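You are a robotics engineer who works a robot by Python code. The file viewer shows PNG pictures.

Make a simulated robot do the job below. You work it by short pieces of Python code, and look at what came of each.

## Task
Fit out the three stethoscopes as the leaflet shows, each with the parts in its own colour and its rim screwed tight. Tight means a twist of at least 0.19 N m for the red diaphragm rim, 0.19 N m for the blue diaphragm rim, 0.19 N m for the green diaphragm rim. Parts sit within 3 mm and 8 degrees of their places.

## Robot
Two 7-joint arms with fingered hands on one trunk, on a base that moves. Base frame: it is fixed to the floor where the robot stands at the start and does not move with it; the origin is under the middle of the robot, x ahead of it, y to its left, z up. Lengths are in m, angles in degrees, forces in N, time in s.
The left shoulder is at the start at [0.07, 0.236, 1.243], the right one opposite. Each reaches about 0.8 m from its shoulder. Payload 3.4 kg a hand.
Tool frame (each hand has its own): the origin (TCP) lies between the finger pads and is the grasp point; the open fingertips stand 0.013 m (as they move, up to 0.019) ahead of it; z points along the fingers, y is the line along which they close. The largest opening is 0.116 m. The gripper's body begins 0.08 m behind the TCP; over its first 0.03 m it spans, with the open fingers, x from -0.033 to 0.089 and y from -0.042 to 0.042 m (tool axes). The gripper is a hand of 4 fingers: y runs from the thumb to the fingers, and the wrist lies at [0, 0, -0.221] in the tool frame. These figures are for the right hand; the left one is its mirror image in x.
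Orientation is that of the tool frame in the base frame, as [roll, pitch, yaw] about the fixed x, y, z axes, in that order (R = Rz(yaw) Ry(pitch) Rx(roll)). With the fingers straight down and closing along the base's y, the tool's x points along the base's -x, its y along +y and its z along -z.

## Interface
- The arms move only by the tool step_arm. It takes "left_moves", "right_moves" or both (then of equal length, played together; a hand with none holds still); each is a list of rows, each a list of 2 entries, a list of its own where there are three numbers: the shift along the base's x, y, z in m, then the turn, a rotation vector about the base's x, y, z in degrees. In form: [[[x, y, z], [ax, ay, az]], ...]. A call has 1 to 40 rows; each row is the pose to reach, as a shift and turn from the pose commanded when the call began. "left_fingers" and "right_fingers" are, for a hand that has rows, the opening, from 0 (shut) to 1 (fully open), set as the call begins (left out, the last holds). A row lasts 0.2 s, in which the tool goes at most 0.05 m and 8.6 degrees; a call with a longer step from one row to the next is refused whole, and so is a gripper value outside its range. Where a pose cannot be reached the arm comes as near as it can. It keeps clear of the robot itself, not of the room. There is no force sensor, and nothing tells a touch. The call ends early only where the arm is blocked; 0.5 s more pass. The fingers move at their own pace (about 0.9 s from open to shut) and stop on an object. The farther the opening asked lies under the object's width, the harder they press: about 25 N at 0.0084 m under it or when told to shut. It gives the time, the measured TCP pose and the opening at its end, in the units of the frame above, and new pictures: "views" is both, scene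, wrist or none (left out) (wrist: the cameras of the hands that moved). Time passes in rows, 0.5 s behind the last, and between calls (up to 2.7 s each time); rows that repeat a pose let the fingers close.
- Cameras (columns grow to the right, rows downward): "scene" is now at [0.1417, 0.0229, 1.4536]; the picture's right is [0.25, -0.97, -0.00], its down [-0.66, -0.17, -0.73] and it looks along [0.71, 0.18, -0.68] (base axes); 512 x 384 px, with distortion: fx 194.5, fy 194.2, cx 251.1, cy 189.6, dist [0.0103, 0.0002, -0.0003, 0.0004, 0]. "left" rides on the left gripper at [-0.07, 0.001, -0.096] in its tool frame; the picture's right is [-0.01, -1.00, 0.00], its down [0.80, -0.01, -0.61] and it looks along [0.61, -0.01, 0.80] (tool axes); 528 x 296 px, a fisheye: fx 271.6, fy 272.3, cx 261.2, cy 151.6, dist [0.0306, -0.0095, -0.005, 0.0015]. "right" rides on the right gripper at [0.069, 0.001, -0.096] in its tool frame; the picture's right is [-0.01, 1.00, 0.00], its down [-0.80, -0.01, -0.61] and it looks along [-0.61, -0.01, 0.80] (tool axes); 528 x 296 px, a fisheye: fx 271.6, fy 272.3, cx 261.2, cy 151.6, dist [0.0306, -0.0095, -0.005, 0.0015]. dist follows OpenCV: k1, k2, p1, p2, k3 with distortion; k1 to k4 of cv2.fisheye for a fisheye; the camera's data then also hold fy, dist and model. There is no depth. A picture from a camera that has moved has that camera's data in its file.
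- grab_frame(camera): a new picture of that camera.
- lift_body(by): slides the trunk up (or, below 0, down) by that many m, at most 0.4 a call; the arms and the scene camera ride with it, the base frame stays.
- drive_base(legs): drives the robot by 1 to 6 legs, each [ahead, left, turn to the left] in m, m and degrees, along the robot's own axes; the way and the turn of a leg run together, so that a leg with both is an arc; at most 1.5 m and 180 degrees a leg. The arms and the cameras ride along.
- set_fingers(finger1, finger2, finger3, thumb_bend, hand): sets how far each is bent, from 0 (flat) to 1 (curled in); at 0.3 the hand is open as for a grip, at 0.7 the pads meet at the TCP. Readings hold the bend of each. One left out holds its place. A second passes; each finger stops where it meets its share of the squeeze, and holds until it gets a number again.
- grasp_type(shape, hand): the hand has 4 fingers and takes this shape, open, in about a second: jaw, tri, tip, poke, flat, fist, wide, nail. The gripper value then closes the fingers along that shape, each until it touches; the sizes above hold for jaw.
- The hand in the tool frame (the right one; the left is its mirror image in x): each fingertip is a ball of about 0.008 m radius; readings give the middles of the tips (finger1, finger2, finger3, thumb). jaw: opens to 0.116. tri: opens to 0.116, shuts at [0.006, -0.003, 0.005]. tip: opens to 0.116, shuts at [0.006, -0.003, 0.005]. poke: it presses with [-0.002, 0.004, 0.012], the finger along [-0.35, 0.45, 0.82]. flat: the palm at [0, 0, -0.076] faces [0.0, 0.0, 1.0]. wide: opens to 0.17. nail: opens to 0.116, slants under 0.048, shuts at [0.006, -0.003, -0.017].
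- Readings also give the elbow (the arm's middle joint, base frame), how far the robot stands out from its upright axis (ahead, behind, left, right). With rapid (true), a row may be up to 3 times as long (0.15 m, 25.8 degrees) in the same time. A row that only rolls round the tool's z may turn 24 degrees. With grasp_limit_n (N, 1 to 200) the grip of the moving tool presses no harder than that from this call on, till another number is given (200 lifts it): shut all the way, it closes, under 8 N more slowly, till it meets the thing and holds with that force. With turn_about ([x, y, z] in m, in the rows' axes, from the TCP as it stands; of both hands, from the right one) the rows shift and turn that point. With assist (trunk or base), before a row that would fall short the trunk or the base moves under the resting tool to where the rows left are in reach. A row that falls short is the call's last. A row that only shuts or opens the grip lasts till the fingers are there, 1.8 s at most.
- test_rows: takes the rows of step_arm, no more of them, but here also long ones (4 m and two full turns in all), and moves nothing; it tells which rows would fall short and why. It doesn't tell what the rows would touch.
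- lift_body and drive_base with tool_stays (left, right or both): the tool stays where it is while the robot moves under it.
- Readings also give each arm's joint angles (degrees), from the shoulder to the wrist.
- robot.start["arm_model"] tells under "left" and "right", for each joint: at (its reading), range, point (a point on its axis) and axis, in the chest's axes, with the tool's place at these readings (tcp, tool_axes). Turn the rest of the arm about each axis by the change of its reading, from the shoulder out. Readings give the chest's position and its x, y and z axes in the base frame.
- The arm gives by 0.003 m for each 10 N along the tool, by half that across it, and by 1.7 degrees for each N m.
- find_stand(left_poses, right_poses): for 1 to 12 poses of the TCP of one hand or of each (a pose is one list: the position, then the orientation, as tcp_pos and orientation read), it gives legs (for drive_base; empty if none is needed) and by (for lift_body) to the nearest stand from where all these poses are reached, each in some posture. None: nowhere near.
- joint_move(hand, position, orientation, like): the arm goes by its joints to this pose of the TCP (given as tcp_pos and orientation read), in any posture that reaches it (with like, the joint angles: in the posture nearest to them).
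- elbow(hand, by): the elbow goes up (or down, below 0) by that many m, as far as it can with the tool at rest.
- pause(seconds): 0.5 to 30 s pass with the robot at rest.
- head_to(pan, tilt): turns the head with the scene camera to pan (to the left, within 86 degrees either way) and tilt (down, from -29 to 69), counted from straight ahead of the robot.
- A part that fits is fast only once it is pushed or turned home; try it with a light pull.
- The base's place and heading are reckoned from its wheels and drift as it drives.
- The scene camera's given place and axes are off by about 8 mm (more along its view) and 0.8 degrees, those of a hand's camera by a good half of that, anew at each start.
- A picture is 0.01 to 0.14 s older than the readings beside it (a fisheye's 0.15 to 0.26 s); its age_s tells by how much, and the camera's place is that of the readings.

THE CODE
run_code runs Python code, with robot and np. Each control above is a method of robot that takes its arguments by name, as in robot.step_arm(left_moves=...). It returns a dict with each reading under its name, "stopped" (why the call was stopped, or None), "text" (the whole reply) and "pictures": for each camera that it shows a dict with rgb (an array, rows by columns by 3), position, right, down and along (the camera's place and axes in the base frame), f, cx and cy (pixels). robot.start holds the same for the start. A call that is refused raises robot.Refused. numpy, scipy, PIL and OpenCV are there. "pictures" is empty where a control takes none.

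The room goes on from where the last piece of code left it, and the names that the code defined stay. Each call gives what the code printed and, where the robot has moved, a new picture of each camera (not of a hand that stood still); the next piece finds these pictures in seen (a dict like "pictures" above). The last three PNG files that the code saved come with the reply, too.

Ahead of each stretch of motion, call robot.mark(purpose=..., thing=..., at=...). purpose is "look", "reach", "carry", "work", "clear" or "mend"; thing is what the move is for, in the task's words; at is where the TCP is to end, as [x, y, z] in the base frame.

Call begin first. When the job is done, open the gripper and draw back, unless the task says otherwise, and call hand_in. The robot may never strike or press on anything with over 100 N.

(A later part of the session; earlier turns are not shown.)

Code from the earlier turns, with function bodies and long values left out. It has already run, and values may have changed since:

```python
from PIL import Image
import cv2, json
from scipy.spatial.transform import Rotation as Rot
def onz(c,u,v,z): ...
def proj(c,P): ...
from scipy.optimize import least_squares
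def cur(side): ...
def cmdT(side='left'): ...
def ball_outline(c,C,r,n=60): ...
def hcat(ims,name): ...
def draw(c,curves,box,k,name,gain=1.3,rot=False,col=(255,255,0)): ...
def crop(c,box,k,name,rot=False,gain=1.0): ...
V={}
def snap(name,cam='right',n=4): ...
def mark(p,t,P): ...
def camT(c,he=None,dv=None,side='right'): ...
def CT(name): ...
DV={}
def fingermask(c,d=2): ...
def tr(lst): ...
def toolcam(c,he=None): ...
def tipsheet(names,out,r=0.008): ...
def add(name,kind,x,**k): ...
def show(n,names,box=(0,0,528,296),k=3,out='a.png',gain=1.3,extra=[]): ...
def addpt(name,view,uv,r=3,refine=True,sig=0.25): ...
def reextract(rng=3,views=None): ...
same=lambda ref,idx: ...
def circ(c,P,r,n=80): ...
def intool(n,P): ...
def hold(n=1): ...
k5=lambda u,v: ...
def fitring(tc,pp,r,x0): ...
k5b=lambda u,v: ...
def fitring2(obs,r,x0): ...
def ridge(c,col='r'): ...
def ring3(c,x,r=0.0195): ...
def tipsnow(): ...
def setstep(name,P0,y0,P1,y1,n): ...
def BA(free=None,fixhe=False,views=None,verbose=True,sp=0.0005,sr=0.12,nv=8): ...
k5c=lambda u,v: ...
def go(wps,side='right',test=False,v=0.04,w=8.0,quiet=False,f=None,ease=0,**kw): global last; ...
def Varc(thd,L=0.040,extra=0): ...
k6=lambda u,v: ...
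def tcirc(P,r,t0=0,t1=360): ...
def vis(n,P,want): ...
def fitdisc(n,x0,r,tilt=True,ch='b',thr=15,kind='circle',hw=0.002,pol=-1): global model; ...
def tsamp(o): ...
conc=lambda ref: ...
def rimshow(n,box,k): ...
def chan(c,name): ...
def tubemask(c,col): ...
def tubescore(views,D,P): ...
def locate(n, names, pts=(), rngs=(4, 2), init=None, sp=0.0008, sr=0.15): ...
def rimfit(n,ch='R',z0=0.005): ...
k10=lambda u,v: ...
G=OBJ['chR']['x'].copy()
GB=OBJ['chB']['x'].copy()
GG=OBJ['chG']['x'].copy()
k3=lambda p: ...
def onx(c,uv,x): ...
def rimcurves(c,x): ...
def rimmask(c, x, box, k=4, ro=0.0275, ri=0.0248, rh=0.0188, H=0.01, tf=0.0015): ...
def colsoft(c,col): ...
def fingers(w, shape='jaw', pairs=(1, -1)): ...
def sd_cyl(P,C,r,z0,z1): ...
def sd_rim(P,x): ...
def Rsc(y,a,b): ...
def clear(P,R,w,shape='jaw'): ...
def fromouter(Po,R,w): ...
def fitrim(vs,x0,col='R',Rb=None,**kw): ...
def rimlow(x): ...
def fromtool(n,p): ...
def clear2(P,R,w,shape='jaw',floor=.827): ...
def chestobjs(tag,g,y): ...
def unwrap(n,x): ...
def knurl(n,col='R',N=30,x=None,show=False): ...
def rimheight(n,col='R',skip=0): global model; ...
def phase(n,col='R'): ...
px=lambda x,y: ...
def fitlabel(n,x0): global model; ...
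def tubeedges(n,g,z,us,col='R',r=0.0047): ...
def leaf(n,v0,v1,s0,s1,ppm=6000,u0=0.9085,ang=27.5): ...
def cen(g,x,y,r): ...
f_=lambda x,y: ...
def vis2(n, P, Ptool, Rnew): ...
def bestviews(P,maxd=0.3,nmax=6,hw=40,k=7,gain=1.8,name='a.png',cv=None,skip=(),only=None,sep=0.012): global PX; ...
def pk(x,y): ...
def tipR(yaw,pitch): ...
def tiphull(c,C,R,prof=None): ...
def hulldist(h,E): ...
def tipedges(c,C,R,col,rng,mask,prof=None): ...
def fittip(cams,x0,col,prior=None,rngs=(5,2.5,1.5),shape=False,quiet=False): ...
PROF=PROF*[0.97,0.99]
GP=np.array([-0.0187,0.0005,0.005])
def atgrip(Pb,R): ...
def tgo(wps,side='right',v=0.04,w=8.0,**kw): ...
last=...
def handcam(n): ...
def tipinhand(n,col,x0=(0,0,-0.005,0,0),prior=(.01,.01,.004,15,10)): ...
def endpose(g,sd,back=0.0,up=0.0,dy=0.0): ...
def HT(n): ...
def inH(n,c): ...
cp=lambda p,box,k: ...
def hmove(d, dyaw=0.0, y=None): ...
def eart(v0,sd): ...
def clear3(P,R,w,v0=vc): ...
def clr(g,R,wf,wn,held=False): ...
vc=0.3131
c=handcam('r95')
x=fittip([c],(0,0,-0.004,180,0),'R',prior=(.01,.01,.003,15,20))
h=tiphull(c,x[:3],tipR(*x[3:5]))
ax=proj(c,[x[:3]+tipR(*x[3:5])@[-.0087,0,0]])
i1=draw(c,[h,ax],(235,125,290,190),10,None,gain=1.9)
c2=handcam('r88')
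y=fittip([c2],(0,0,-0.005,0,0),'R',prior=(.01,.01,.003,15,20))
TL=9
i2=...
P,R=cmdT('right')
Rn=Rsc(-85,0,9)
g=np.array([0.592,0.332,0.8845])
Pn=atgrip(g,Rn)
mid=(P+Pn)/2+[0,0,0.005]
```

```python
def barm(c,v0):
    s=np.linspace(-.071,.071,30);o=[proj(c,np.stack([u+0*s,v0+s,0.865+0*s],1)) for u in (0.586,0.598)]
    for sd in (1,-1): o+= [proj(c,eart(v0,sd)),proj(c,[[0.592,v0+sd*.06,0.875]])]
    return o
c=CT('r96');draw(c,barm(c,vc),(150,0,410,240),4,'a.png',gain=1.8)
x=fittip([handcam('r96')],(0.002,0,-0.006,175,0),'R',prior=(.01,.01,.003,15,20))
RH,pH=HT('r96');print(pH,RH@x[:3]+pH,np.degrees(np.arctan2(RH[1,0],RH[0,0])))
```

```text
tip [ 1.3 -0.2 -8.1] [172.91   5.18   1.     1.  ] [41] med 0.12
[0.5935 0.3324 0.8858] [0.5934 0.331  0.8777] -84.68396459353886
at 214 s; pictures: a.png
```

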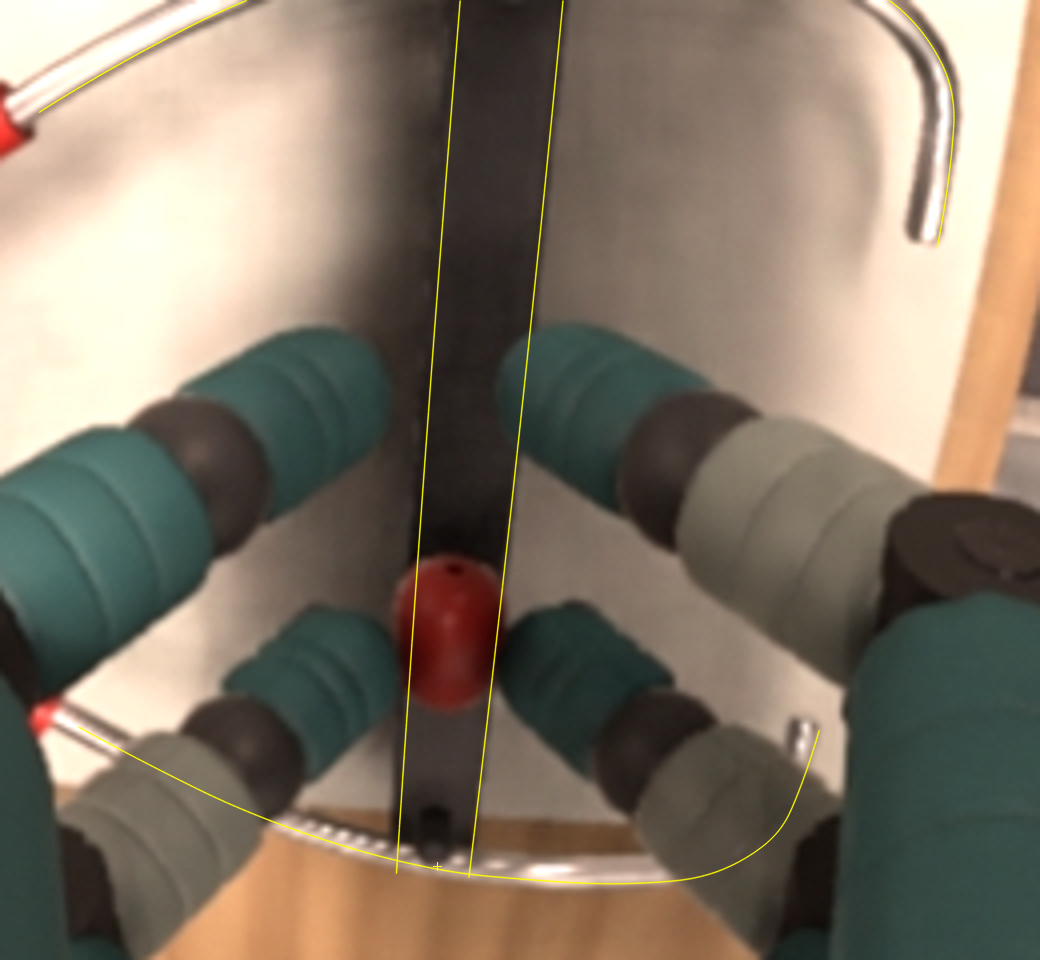

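```python
P,R=cmdT('right')
P1=P+[0,0,-0.0078];P2=P+[0.0002,-0.004,-0.0135]
mark('mend','red ear tip',P2)
tgo([(P1,R)],ease=1)
snap('r97',n=2);print(last['right_fingertips'])
tgo([(P1,R),(P2,R)],f=0.0165/0.116,grasp_limit_n=10,ease=1)
snap('r98',n=3);print(last['right_fingertips'])
hcat([crop(CT(n),(215,100,310,215),7,None,gain=1.9) for n in ('r97','r98')],'a.png')
```

```text
t 214.2 stopped None tcpT [0.5942 0.3153 0.8847] err mm [0.1 0.9 0.1] rot err [-0.41  0.06  0.28] w 0.0113 q [50.3, 9.1, -82.6, 71.8, -127.2, 87.8, 92.0] elb [0.6048 0.0547 1.1833] chest [0.231  0.1102 1.3544]
[[0.0185, 0.0123, 0.0045], [-0.0188, 0.0143, 0.0049], [-0.0192, -0.0145, 0.0046], [0.0192, -0.0125, 0.004]]
t 215.6 stopped None tcpT [0.595  0.3097 0.8798] err mm [ 0.8 -0.7  0.9] rot err [-0.41  0.06  0.28] w 0.0171 q [49.8, 9.6, -82.9, 71.8, -127.6, 87.0, 91.9] elb [0.6055 0.0512 1.1777] chest [0.2311 0.11   1.3544]
[[0.0192, 0.0163, 0.0032], [-0.0196, 0.0163, 0.0051], [-0.019, -0.0159, 0.0041], [0.0184, -0.0167, 0.0058]]
at 216 s; pictures: scene, right, a.png
```

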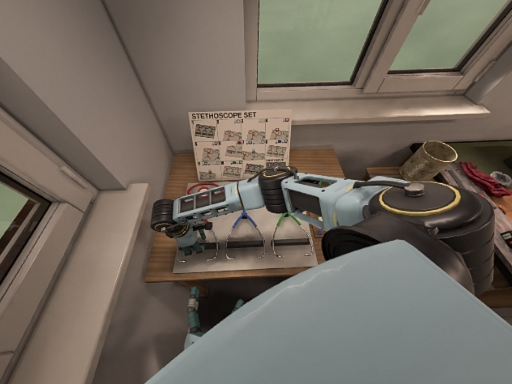

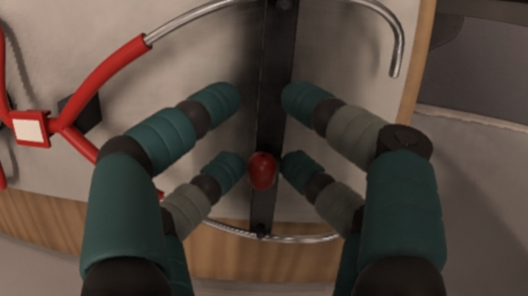

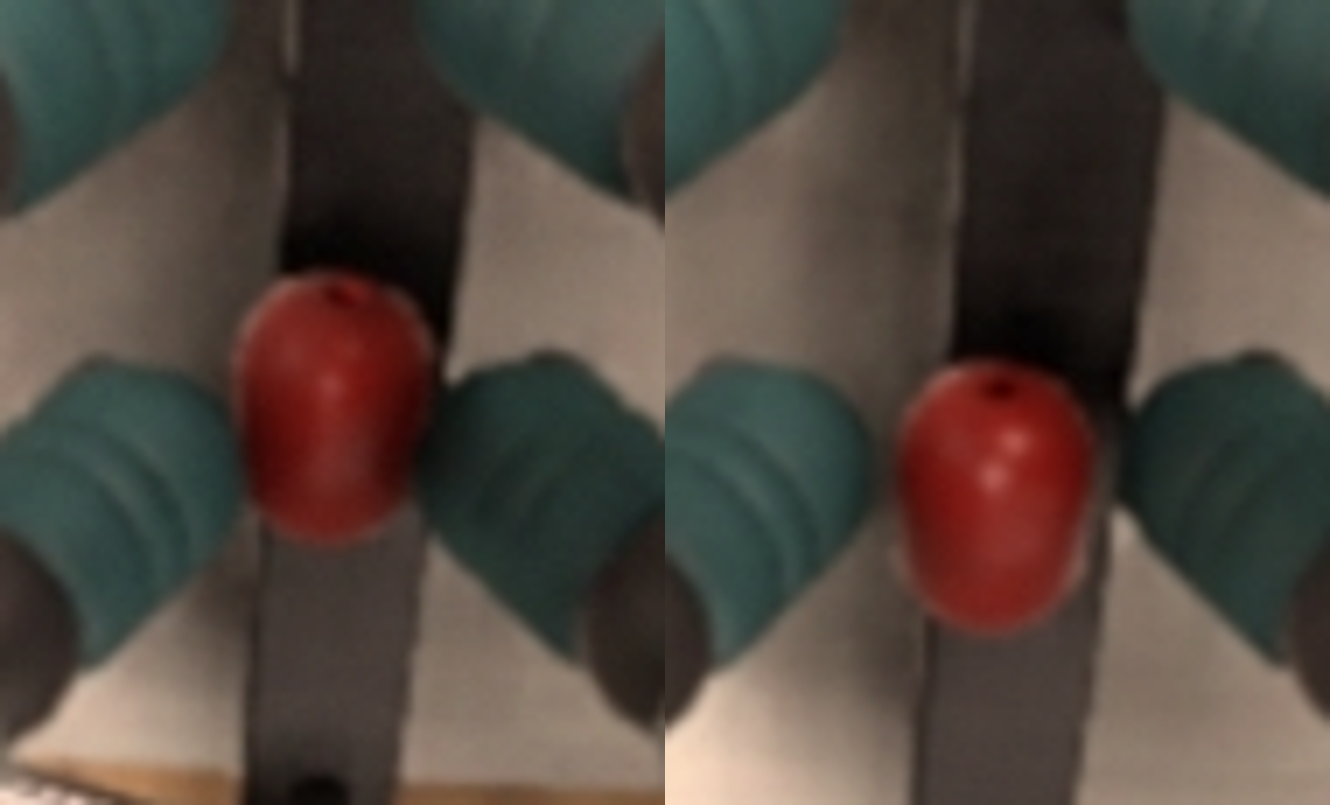

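```python
for n in ('r95','r96','r97','r98'):
    x=fittip([handcam(n)],(0.0 if n=='r98' else 0.002,0,-0.002 if n=='r98' else -0.006,175,0),'R',prior=(.01,.01,.01,15,20))
    RH,pH=HT(n);print(n,pH,RH@x[:3]+pH)
# ball outlines in the hand frame
n='r98';c=handcam(n);Rr=Rsc(0,0,TL)
cs=[tiphull(c,x[:3],tipR(*x[3:5]))]
for p in V[n]['tips']: cs.append(ball_outline(c,Rr@(p-GP),0.008))
draw(c,cs,(200,70,330,215),7,'a.png',gain=1.9)
```

```text
tip [ 1.  -0.2 -9. ] [175.   -2.4   1.    1. ] [43] med 0.18
r95 [0.5273 0.4001 0.8885] [0.5273 0.399  0.8796]
tip [ 0.5 -0.2 -9.7] [173.11   0.44   1.     1.  ] [40] med 0.13
r96 [0.5935 0.3324 0.8858] [0.5933 0.3319 0.8761]
tip [  0.2  -0.2 -10.2] [174.66  -1.92   1.     1.  ] [40] med 0.17
r97 [0.5933 0.3323 0.8773] [0.5932 0.332  0.8671]
tip [-5.   0.2 -6.3] [175.95   0.79   1.     1.  ] [48] med 0.2
r98 [0.593  0.3282 0.872 ] [0.5927 0.3332 0.8658]
at 216 s; pictures: a.png
```

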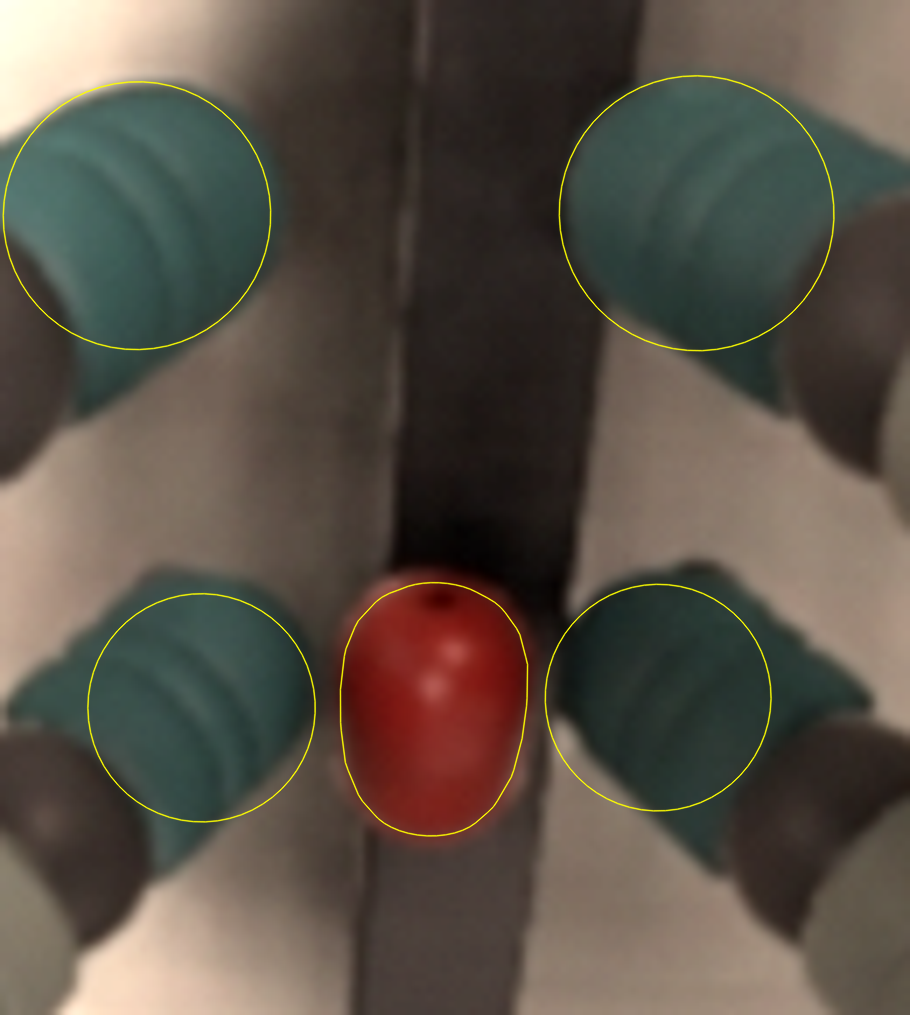

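```python
P,R=cmdT('right')
tgo([(P+[0,0,-0.0004],R)],f=0.009/0.116,grasp_limit_n=4)
snap('r99',n=3);print(last['right_fingertips'])
x=fittip([handcam('r99')],(-0.003,0,-0.004,175,0),'R',prior=(.01,.01,.01,15,20))
hcat([crop(CT(n),(215,100,310,215),7,None,gain=1.9) for n in ('r98','r99')],'a.png')
```

```text
t 220.8 stopped None tcpT [0.5951 0.3093 0.8799] err mm [ 0.9 -1.1  1.4] rot err [-0.21  0.08  0.28] w 0.0144 q [49.8, 9.7, -82.9, 72.0, -127.6, 87.0, 91.9] elb [0.6057 0.0517 1.1785] chest [0.2311 0.11   1.3544]
[[0.0192, 0.0092, 0.0024], [-0.0184, 0.0142, 0.0028], [-0.0192, -0.0132, 0.0042], [0.0187, -0.0111, 0.0034]]
tip [-6.2 -0.2 -6.3] [176.72  -2.28   1.     1.  ] [35] med 0.18
at 221 s; pictures: scene, right, a.png
```

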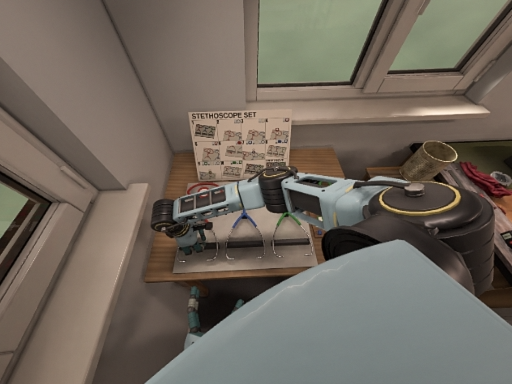

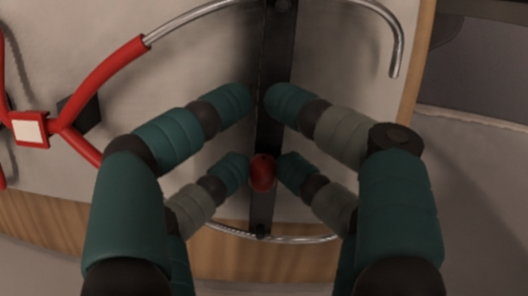

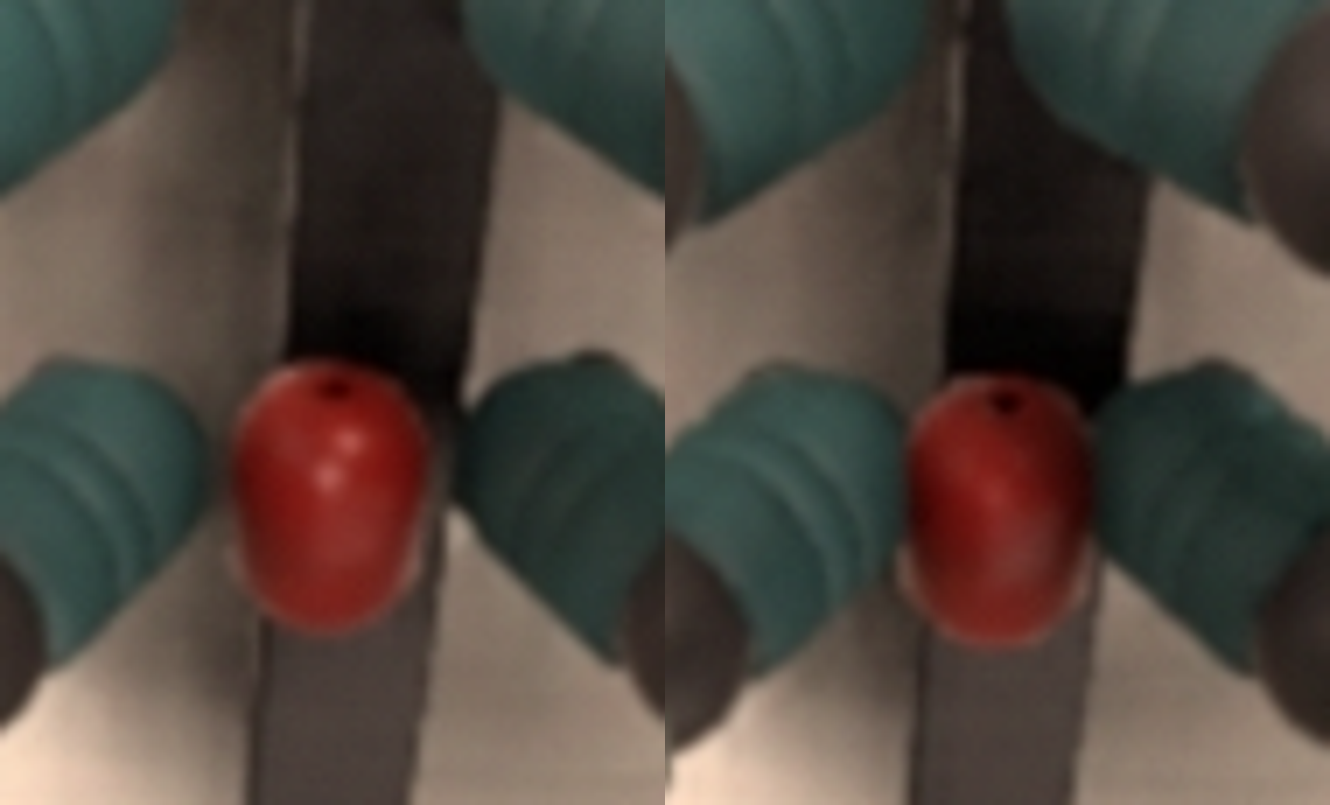

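```python
snap('r100',n=3)
x=fittip([handcam('r100')],(-0.005,0,-0.005,175,0),'R',prior=(.01,.01,.01,15,20))
cl=CT('l32');print('left cam',cl['position'],cl['along'],cur('left')[0],handcam('r100')['position'])
def rendhand(c,P,R,wf,wn,img,box,k):
    S=np.vstack([fingers(wf,pairs=(-1,)),fingers(wn,pairs=(1,))]);X=P+S[:,:3]@R.T
    return [ball_outline(c,p,r) for p,r in zip(X,S[:,3])]
Rn=Rsc(-86.5,0,9);g=np.array([0.535,0.3499-0.0087-0.005,0.8672]);Pn=atgrip(g,Rn)
cs=rendhand(cl,Pn,Rn,0.0135,0.005,None,None,None)
im=draw(cl,cs,(90,60,230,160),8,None,gain=1.5,col=(0,200,255))
c2=dict(cl);
a=np.array(im);box=(90,60,230,160)
for cv in [tiphull(cl,g,tipR(90,0)),proj(cl,eart(vc,1)),proj(cl,eart(vc,-1))]:
    cv2.polylines(a,[np.round(((cv-box[:2]+.5)*8-.5)*16).astype(np.int32)],False,(255,255,0),1,cv2.LINE_AA,4)
Image.fromarray(a).save('a.png')
print(last['left_fingertips'])
```

```text
tip [-6.2 -0.2 -6.1] [176.54  -1.97   1.     1.  ] [33] med 0.18
left cam [0.3242 0.2534 1.0161] [ 0.7071 -0.2199 -0.6721] [0.4101 0.2274 0.9381] [ 0.0708 -0.0007  0.1133]
[[-0.0191, 0.0656, 0.0046], [0.0192, 0.066, 0.004], [0.0191, -0.0658, 0.0049], [-0.019, -0.0658, 0.0051]]
at 221 s; pictures: a.png
```

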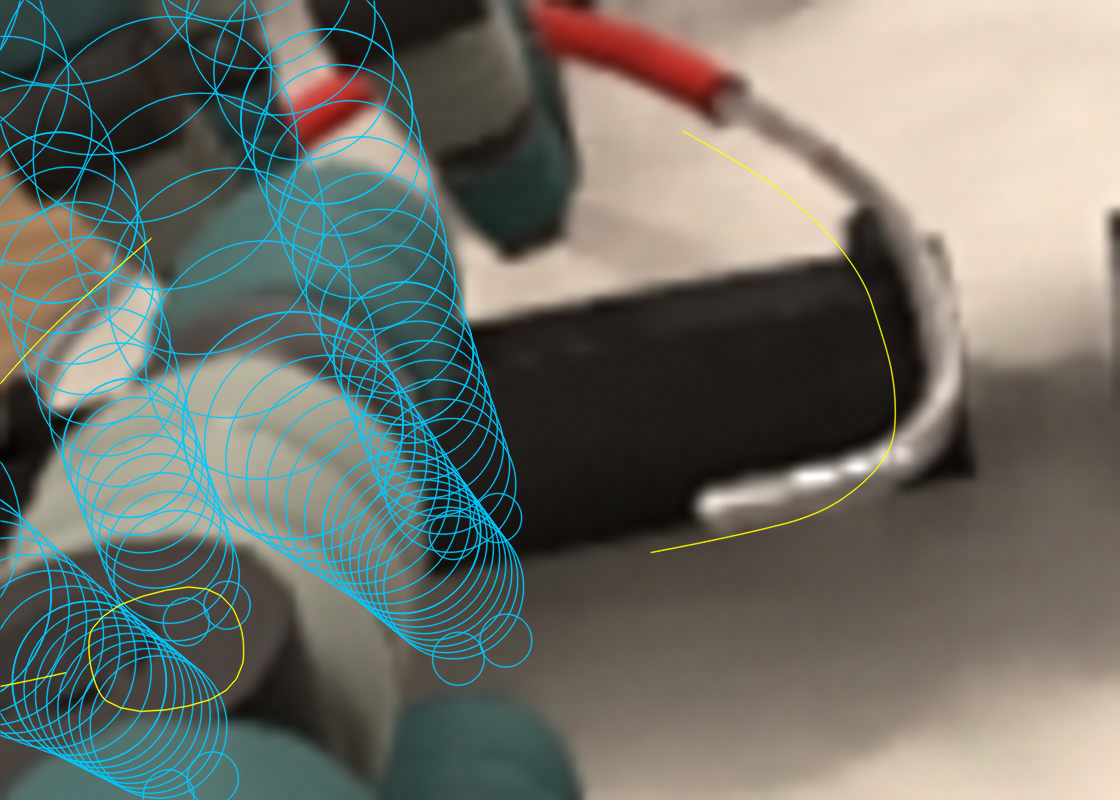

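```python
PL,RL=cmdT('left');cl=CT('l32');pc=cl['position']
ends=np.array([[0.535,v0+sd*0.0368,0.8672] for v0 in (G[1],GB[1],GG[1]) for sd in (1,-1)])
def newleft(pitch,roll,yaw=0):
    Rr=Rot.from_rotvec(np.radians(roll)*cl['along']).as_matrix()@Rot.from_rotvec(-np.radians(pitch)*cl['right']).as_matrix()@Rot.from_rotvec(np.radians(yaw)*cl['down']).as_matrix()
    c=dict(cl)
    for k in ('right','down','along'): c[k]=Rr@cl[k]
    return c,pc+Rr@(PL-pc),Rr@RL
for a in [(0,0),(13,0),(13,-8),(13,8),(14,-9)]:
    c,Pn,Rn=newleft(*a);print(a,np.round(proj(c,ends)).tolist(),Pn)
```

```text
(0, 0) [[99.0, 143.0], [172.0, 128.0], [268.0, 111.0], [334.0, 102.0], [398.0, 94.0], [435.0, 90.0]] [0.4108 0.2261 0.9375]
(13, 0) [[97.0, 88.0], [170.0, 68.0], [268.0, 49.0], [335.0, 41.0], [402.0, 36.0], [440.0, 36.0]] [0.3916 0.2318 0.9191]
(13, -8) [[98.0, 66.0], [174.0, 56.0], [274.0, 51.0], [342.0, 52.0], [408.0, 57.0], [446.0, 61.0]] [0.3908 0.2285 0.9193]
(13, 8) [[98.0, 111.0], [168.0, 81.0], [263.0, 49.0], [328.0, 31.0], [393.0, 17.0], [431.0, 11.0]] [0.3927 0.235  0.9192]
(14, -9) [[98.0, 58.0], [174.0, 50.0], [275.0, 46.0], [342.0, 49.0], [409.0, 55.0], [446.0, 60.0]] [0.389  0.2283 0.9182]
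at 221 s; pictures: none, as the robot has not moved
```

```python
c,Pn,Rn=newleft(13,-8)
mark('look','ear tube ends',Pn)
tgo([(Pn,Rn)],side='left',ease=1)
snap('l33','left',n=6);crop(CT('l33'),(40,0,300,120),6,'a.png',gain=1.6)
```

```text
t 221.9 stopped None tcpT [0.3901 0.2287 0.9198] err mm [-0.7  0.2  0.5] rot err [ 0.09  0.23 -0.04] w 0.116 q [-57.3, 13.7, -21.7, 111.8, -57.5, 21.9, 132.7] elb [-0.0477  0.2752  1.1875] chest [0.2311 0.1101 1.3544]
at 222 s; pictures: scene, left, a.png
```

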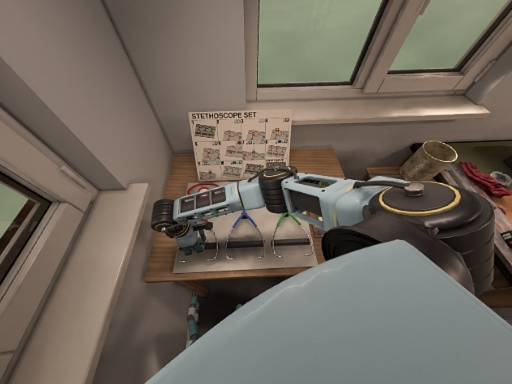

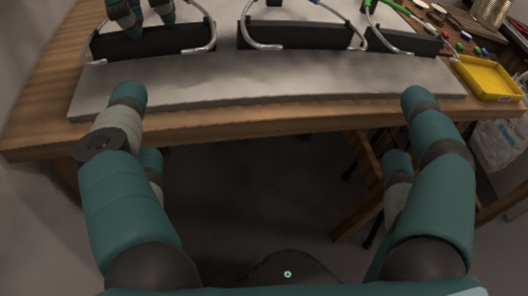

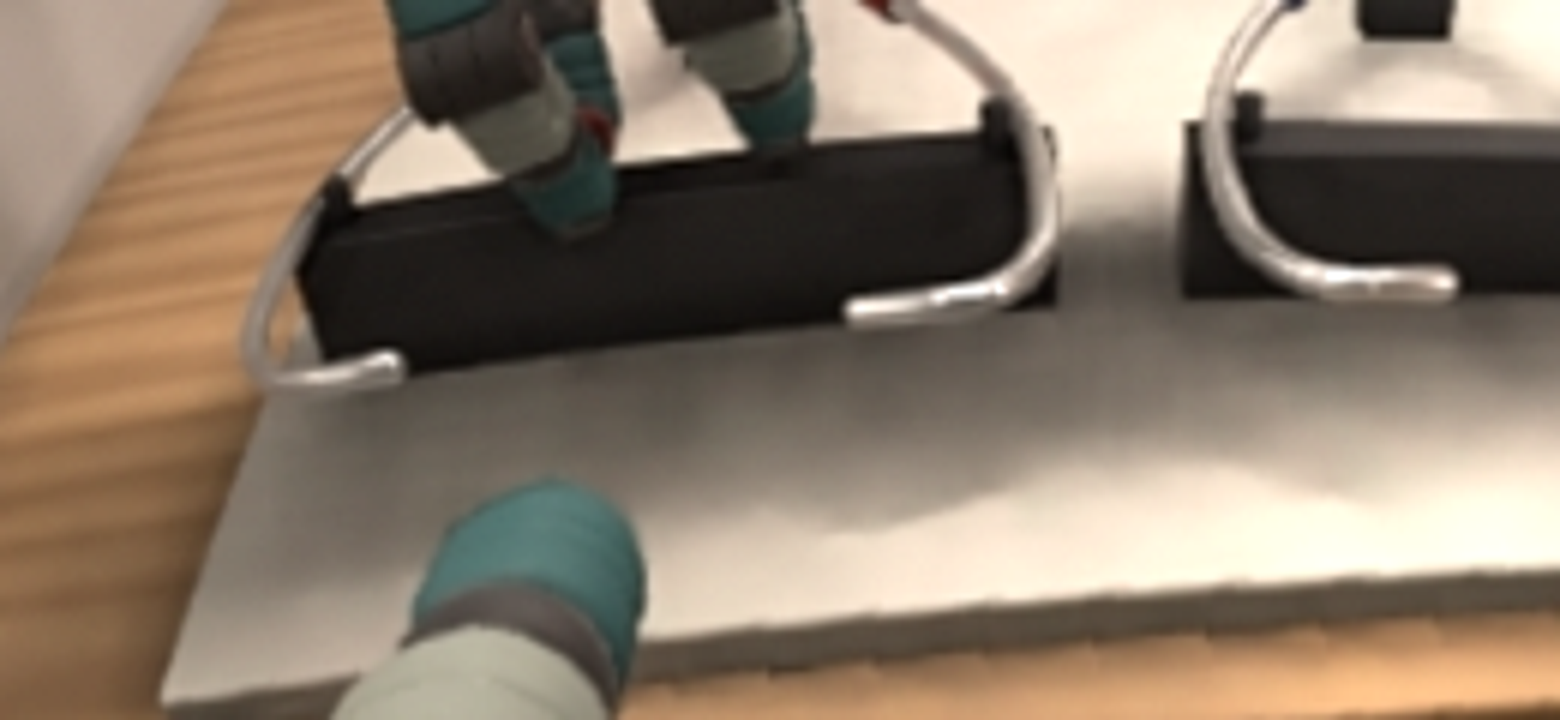

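```python
c=CT('r96');i1=crop(c,(365,35,405,75),12,None,gain=1.4);i2=crop(c,(330,165,370,205),12,None,gain=1.4);c=CT('r99');i3=crop(c,(375,50,415,90),12,None,gain=1.4)
hcat([i1,i2,i3],'a.png')
for n in ('r88','r89','r90','r91'):print(n,HT(n)[1])
hcat([crop(CT(n),(240,95,290,165),8,None,gain=1.4) for n in ('r88','r89','r90','r91')],'b.png')
```

```text
r88 [0.5377 0.2916 0.8743]
r89 [0.534  0.286  0.8728]
r90 [0.5339 0.2824 0.8727]
r91 [0.5338 0.2822 0.8727]
at 222 s; pictures: a.png, b.png
```

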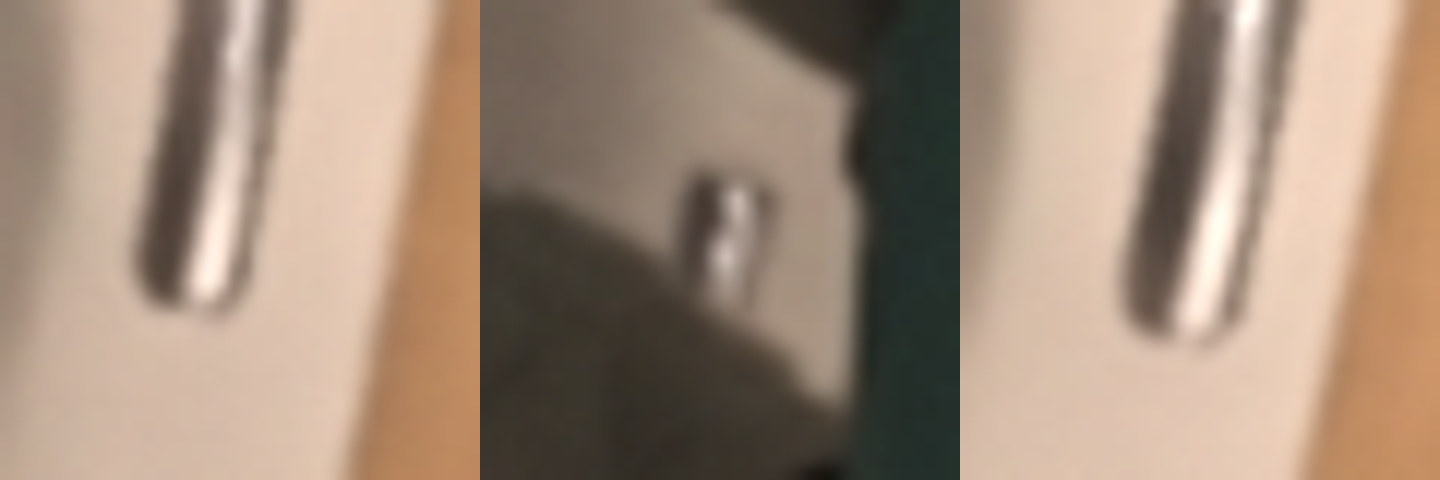

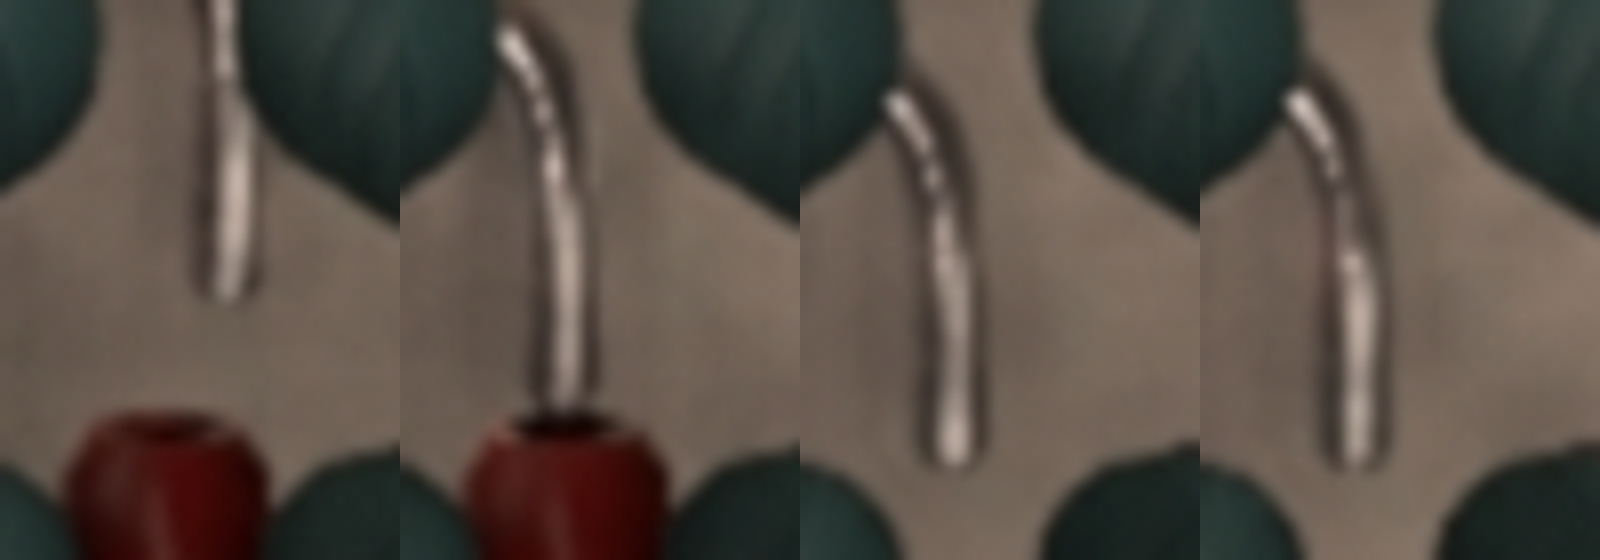

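```python
eR96=cp((190,300),(365,35),12);eL96=cp((250,185),(330,165),12);eR99=cp((222,335),(375,50),12)
print(onz(CT('r96'),*eR96,0.8672),onz(CT('r96'),*eL96,0.8672),onz(CT('r99'),*eR99,0.8672))
eLl=cp((398,368),(40,0),6);eRl=cp((850,315),(40,0),6)
print(onz(CT('l33'),*eLl,0.8672),onz(CT('l33'),*eRl,0.8672))
RH,pH=HT('r100');tipH=np.array([-0.0025,-0.0002,-0.0005]);print('tip now',RH@tipH+pH,'cmd pads',cmdT('right')[0]+cmdT('right')[1]@GP)
```

```text
[0.537  0.2756 0.8672] [0.5379 0.3485 0.8672] [0.5347 0.277  0.8672]
[0.5426 0.3416 0.8672] [0.5413 0.2678 0.8672]
tip now [0.5927 0.3304 0.8716] cmd pads [0.5922 0.328  0.8706]
at 222 s; pictures: none, as the robot has not moved
```

```python
P,R=cmdT('right');g=P+R@GP;Rn=Rsc(-86.6,0,9)
g1=g+[-0.057,0.0045,-0.0048];Pn=atgrip(g1,Rn)
mark('carry','red ear tip',Pn)
tgo([(P+[0,0,0.006],R),(P+[-0.004,0,0.012],R),(P+[-0.03,0.002,0.012],R),(Pn+[0.007,0,0.006],Rn),(Pn,Rn)],v=0.03,ease=2)
snap('r101',n=4);snap('l34','left',n=6);print(last['right_fingertips'])
x=fittip([handcam('r101')],(-0.005,0,-0.005,175,0),'R',prior=(.01,.01,.01,15,20))
crop(CT('r101'),(205,0,325,230),5,'a.png',gain=1.7);crop(CT('l34'),(70,15,200,95),10,'b.png',gain=1.7)
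```

```text
t 223.7 stopped None tcpT [0.5365 0.3147 0.8743] err mm [-0.3 -0.2  0.6] rot err [-0.2  -0.01  0.2 ] w 0.0144 q [46.7, 6.6, -85.2, 75.9, -130.2, 88.4, 101.1] elb [0.5895 0.0581 1.1673] chest [0.2306 0.1102 1.3544]
[[0.0192, 0.0092, 0.0024], [-0.0184, 0.0142, 0.0028], [-0.0192, -0.0132, 0.0042], [0.0187, -0.0111, 0.0034]]
tip [-4.2 -0.2 -3.3] [176.17  -4.49   1.     1.  ] [38] med 0.09
at 224 s; pictures: scene, right, a.png, b.png
```

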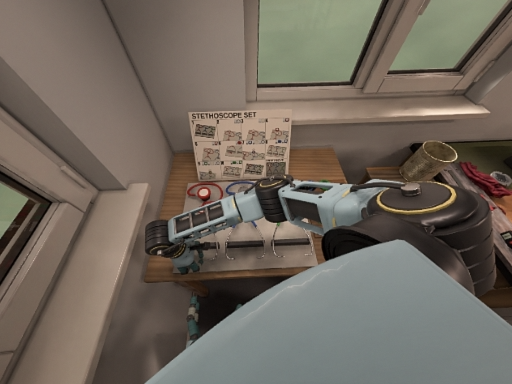

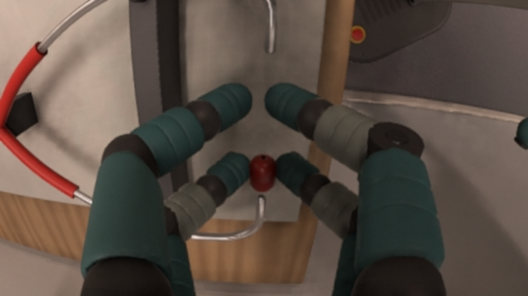

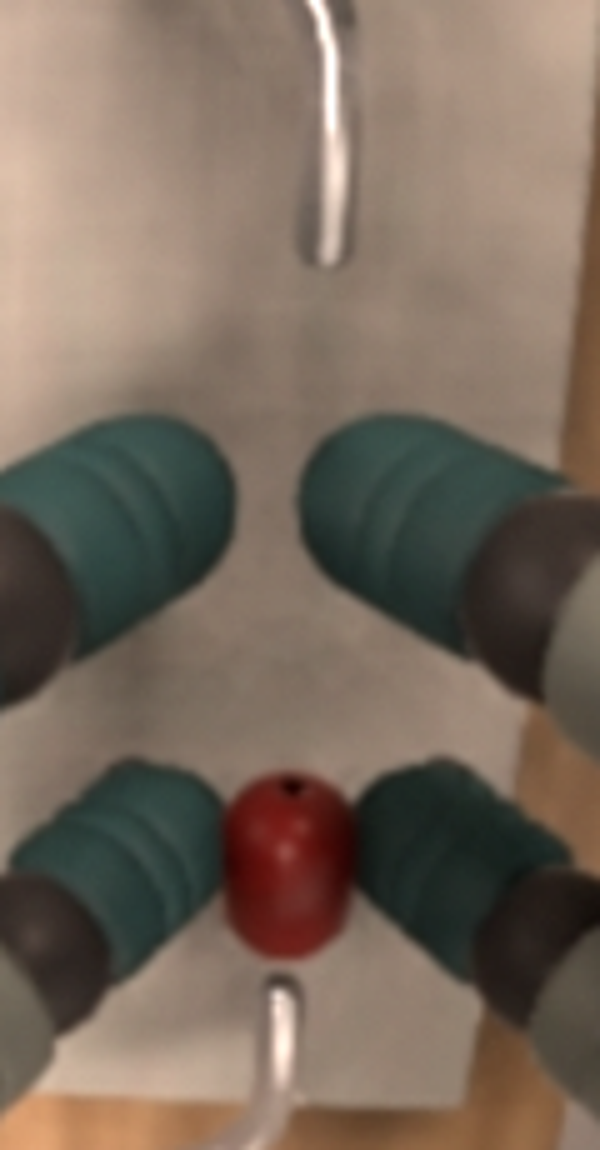

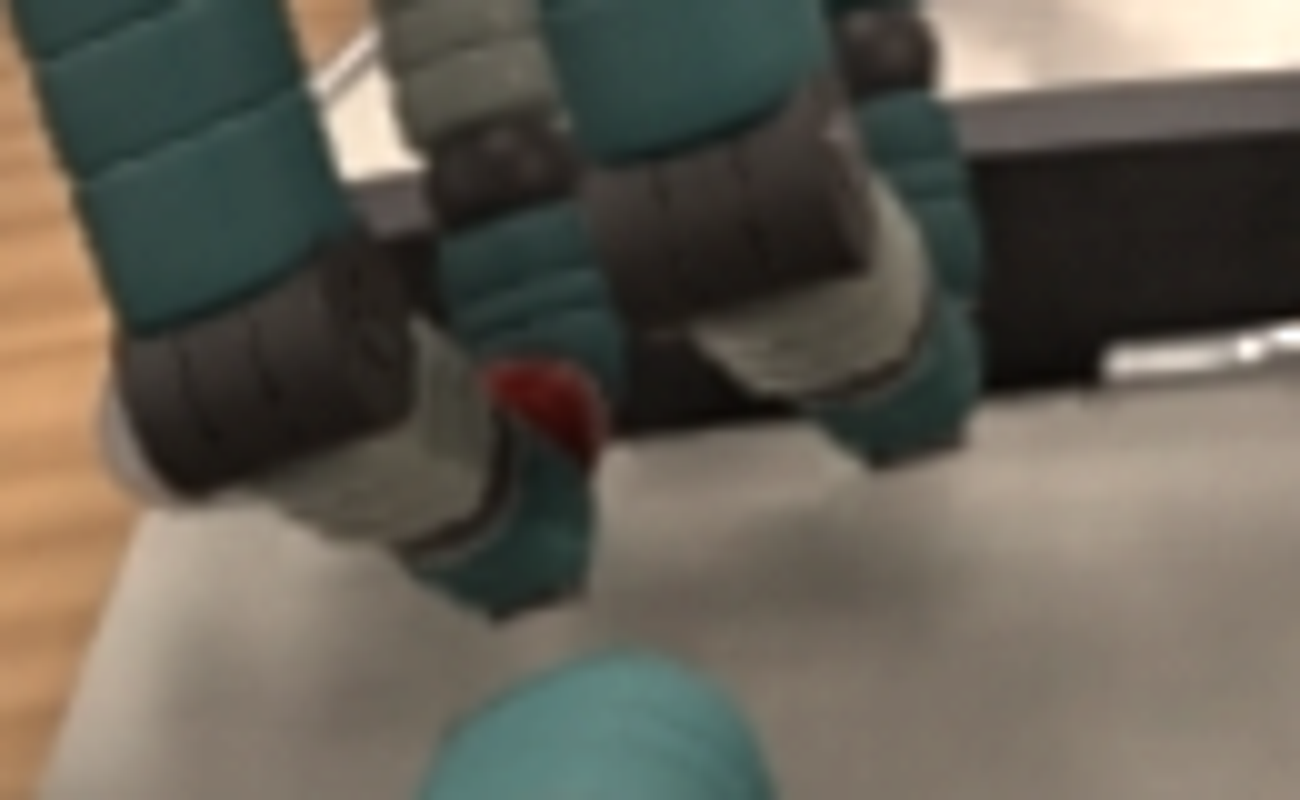

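```python
c=CT('r101');i1=crop(c,(258,38,282,62),16,None,gain=1.6);i2=crop(c,(250,186,274,210),16,None,gain=1.6)
c=CT('l33');i3=crop(c,(92,49,116,73),16,None,gain=1.3);i4=crop(c,(172,40,196,64),16,None,gain=1.3)
hcat([i1,i2,i3,i4],'a.png')
c=CT('l34');hcat([crop(c,(110,43,138,71),20,None,gain=2.0),crop(c,(172,40,200,68),20,None,gain=1.3)],'b.png')
```

```text
at 224 s; pictures: a.png, b.png
```

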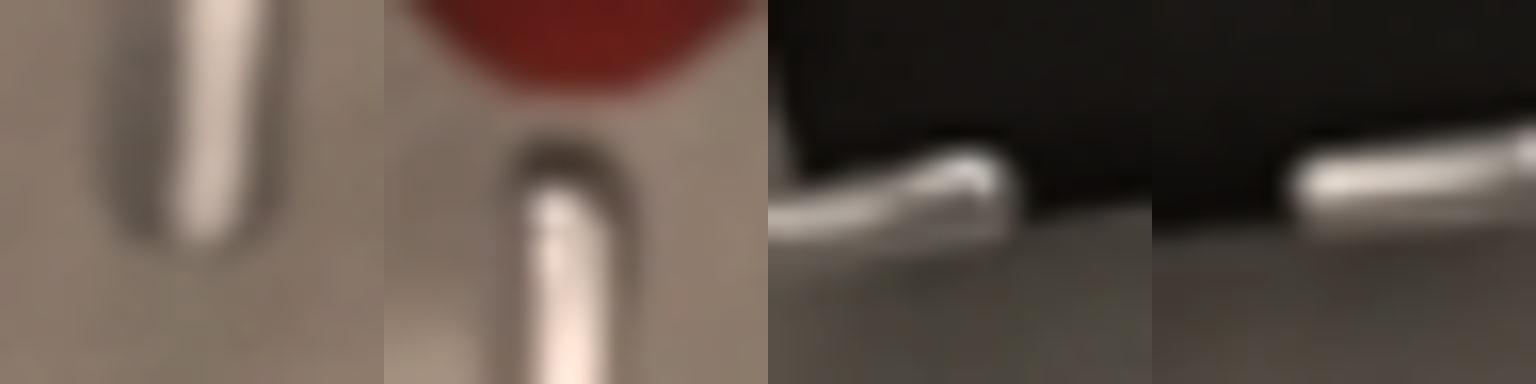

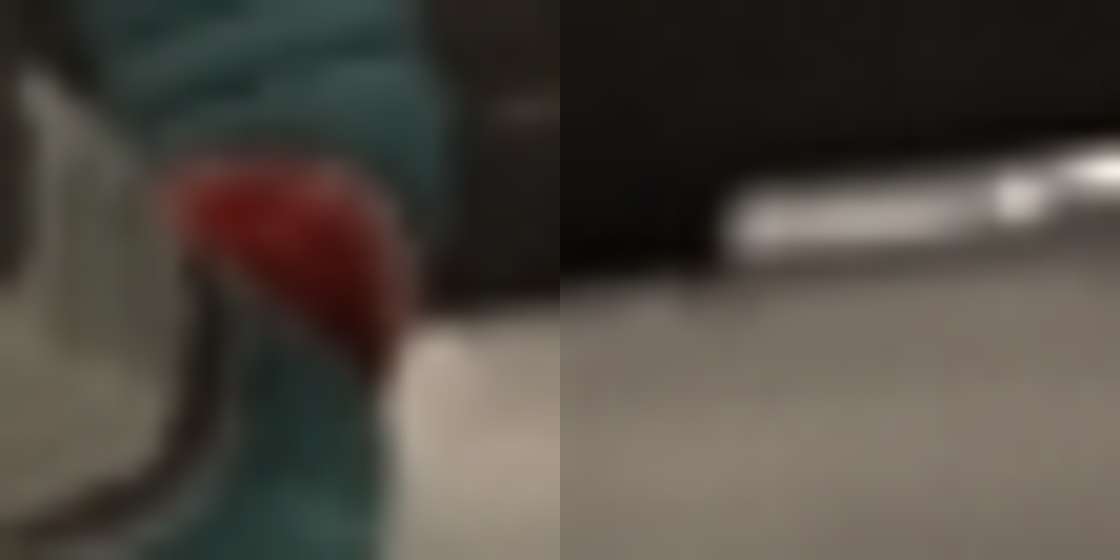

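```python
def anchor(n,obs,sp=0.002,sr=0.2,free_left=True):
    side='left' if n[0]=='l' else 'right'
    if side=='left': sp,sr=0.004,1.0
    def res(d):
        c=camT(V[n],dv=d,side=side);return np.concatenate([d[:3]/sp,d[3:]/np.radians(sr)]+[(proj(c,P)[0]-uv)/0.3 for P,uv in obs])
    s=least_squares(res,np.zeros(6),x_scale=1e-3);DV[n]=s.x;print(n,'dv',np.round(s.x[:3]*1e3,1),np.round(np.degrees(s.x[3:]),2),np.round(s.fun[6:]*0.3,1))
def EE(v0,sd): return np.array([0.535,v0+sd*0.0388,0.8672])
anchor('r101',[(EE(vc,-1),cp((193,182),(258,38),16)),(EE(vc,1),cp((183,205),(250,186),16))])
anchor('l33',[(EE(vc,1),cp((210,193),(92,49),16)),(EE(vc,-1),cp((176,195),(172,40),16))])
DV['l34']=DV['l33'].copy();print(np.abs(np.array(V['l34']['position'])-V['l33']['position']).max())
cl=CT('l34');cr=CT('r101')
El=np.array([cp(p,(110,43),20) for p in [(200,157),(260,149),(320,155),(370,185),(402,235),(418,290),(408,345)]])
RH,pH=HT('r101');print('pads',pH,'tip (hand)',RH@tipH+pH)
C0=RH@np.array([-0.0042,-0.0002,-0.0033])+pH;Er=tipedges(cr,C0,tipR(90,-4),'R',2.5,fingermask(cr,0))
def res(z):
    C=z[:3]*1e-3+C0;R_=tipR(z[3],z[4]);return np.r_[hulldist(tiphull(cl,C,R_,PROF*z[5]),El)/0.4,hulldist(tiphull(cr,C,R_,PROF*z[5]),Er)/0.6,(z[4]+2)/4,(z[5]-1)/0.03]
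s=least_squares(res,[0,0,0,90,-3,1],x_scale=[1,1,1,2,2,.02],diff_step=None,method='lm');print(s.x[:3]*1e-3+C0,s.x[3:],np.round(s.fun[:7]*.4,2))
C=s.x[:3]*1e-3+C0;R_=tipR(*s.x[3:5])
hcat([draw(cl,[tiphull(cl,C,R_,PROF*s.x[5]),proj(cl,eart(vc,1)[:60])],(95,40,138,75),14,None,gain=2.0),draw(cr,[tiphull(cr,C,R_,PROF*s.x[5]),proj(cr,eart(vc,1)[:60])],(240,148,290,218),10,None,gain=1.7)],'a.png')
print('bore mouth',C+R_@[0.0087,0,0])
```

```text
r101 dv [-0.2 -1.1  5. ] [0.07 0.01 0.02] [-0.  -0.1  0.   0.1]
l33 dv [-6.8  1.5  2.9] [0.2  0.46 1.51] [-0.1  0.1  0.1 -0. ]
0.00040000000000001146
pads [0.5357 0.3311 0.8699] tip (hand) [0.5353 0.3336 0.8694]
[0.5352 0.3353 0.8666] [90.5837 -2.      1.0098] [ 1.51  1.61  1.48  1.    0.46  0.45 -0.09]
bore mouth [0.5351 0.344  0.8669]
at 224 s; pictures: a.png
```

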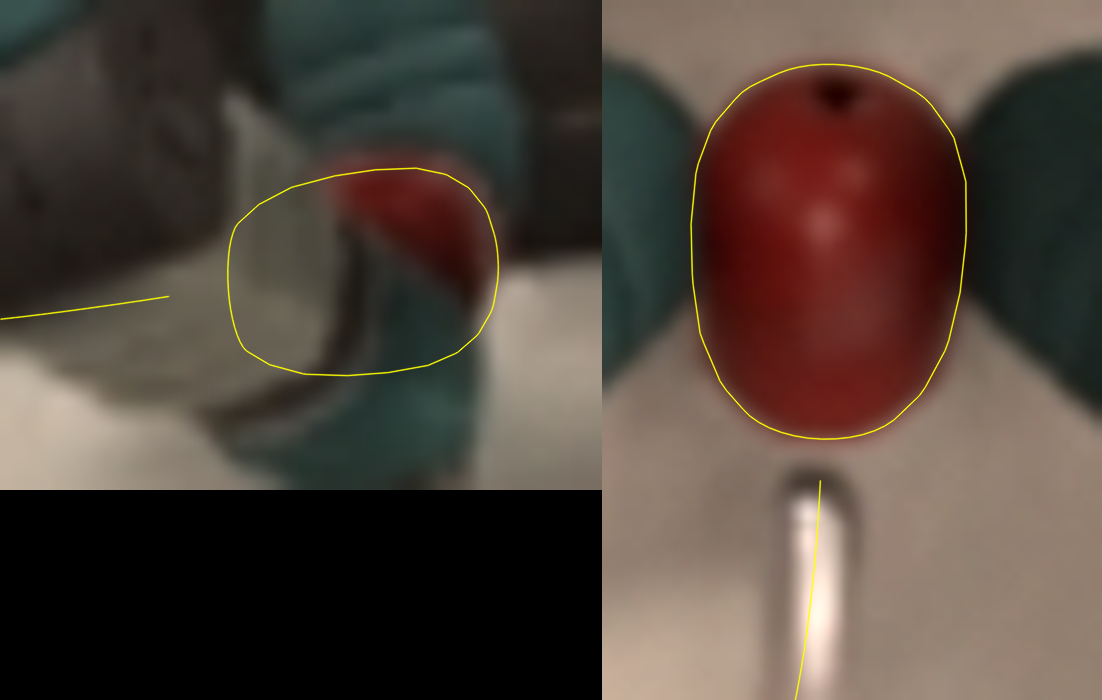

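```python
def gn(res,x,sc,it=8):
    x=np.array(x,float);sc=np.array(sc,float)
    for i in range(it):
        r=res(x);J=np.stack([(res(x+.05*e*sc)-res(x-.05*e*sc))/.1 for e in np.eye(len(x))],1)
        x=x-sc*np.linalg.lstsq(J,r,rcond=None)[0]
    return x,res(x)
def EE(v0,sd): return np.array([0.535,v0+sd*0.038,0.8672])
def jointfit(nr,nl,El,col,yaw,xH,pitch0=-2):
    cl=CT(nl);cr=CT(nr);RH,pH=HT(nr);C0=RH@xH[:3]+pH;Er=tipedges(cr,C0,RH@tipR(*xH[3:5]),col,2.5,fingermask(cr,0))
    def res(z):
        C=z[:3]*1e-3+C0;R_=tipR(z[3],z[4]);return np.r_[hulldist(tiphull(cl,C,R_,PROF*z[5]),El)/0.4,hulldist(tiphull(cr,C,R_,PROF*z[6]),Er)/0.6,(z[4]-pitch0)/4,(z[5]-1.02)/0.02,(z[6]-0.99)/0.03]
    z,r=gn(res,[0,0,0,yaw,pitch0,1,1],[1,1,1,2,2,.02,.02]);C=z[:3]*1e-3+C0;R_=tipR(*z[3:5])
    print('tip',C,np.round(z[3:],2),'res',np.round(r[:len(El)]*.4,1),'mouth',C+R_@[0.0087,0,0],'in H',np.round(RH.T@(C-pH)*1e3,1))
    return C,R_,z
anchor('r101',[(EE(vc,-1),cp((193,182),(258,38),16)),(EE(vc,1),cp((183,205),(250,186),16))])
anchor('l33',[(EE(vc,1),cp((210,193),(92,49),16)),(EE(vc,-1),cp((176,195),(172,40),16))])
print(V['l34']['position'],V['l33']['position'])
V['l34'].update({k:V['l33'][k] for k in ('position','right','down','along')});DV['l34']=DV['l33'].copy()
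C,R_,z=jointfit('r101','l34',El,'R',90,x)
cl=CT('l34');cr=CT('r101')
hcat([draw(cl,[tiphull(cl,C,R_,PROF*z[5]),proj(cl,eart(vc,1)[:60])],(95,40,138,75),14,None,gain=2.0),draw(cl,[proj(cl,[EE(vc,-1)])],(170,40,200,75),14,None,gain=1.3),draw(CT('l33'),[proj(cl,[EE(vc,-1)])],(170,40,200,75),14,None,gain=1.3)],'a.png')
```

```text
r101 dv [-0.2  0.   2.7] [0.05 0.01 0.02] [-0.  -0.   0.   0.1]
l33 dv [-3.1  3.2  0.2] [0.13 0.46 1.39] [-0.  0.  0. -0.]
[0.2514 0.3259 1.0166] [0.2518 0.3259 1.0165]
tip [0.5352 0.3343 0.8676] [90.38 -2.49  1.01  0.98] res [ 0.2  0.3  0.1 -0.3 -0.3 -0.1 -0.3] mouth [0.5351 0.343  0.868 ] in H [-2.1 -0.2 -0. ]
at 224 s; pictures: a.png
```

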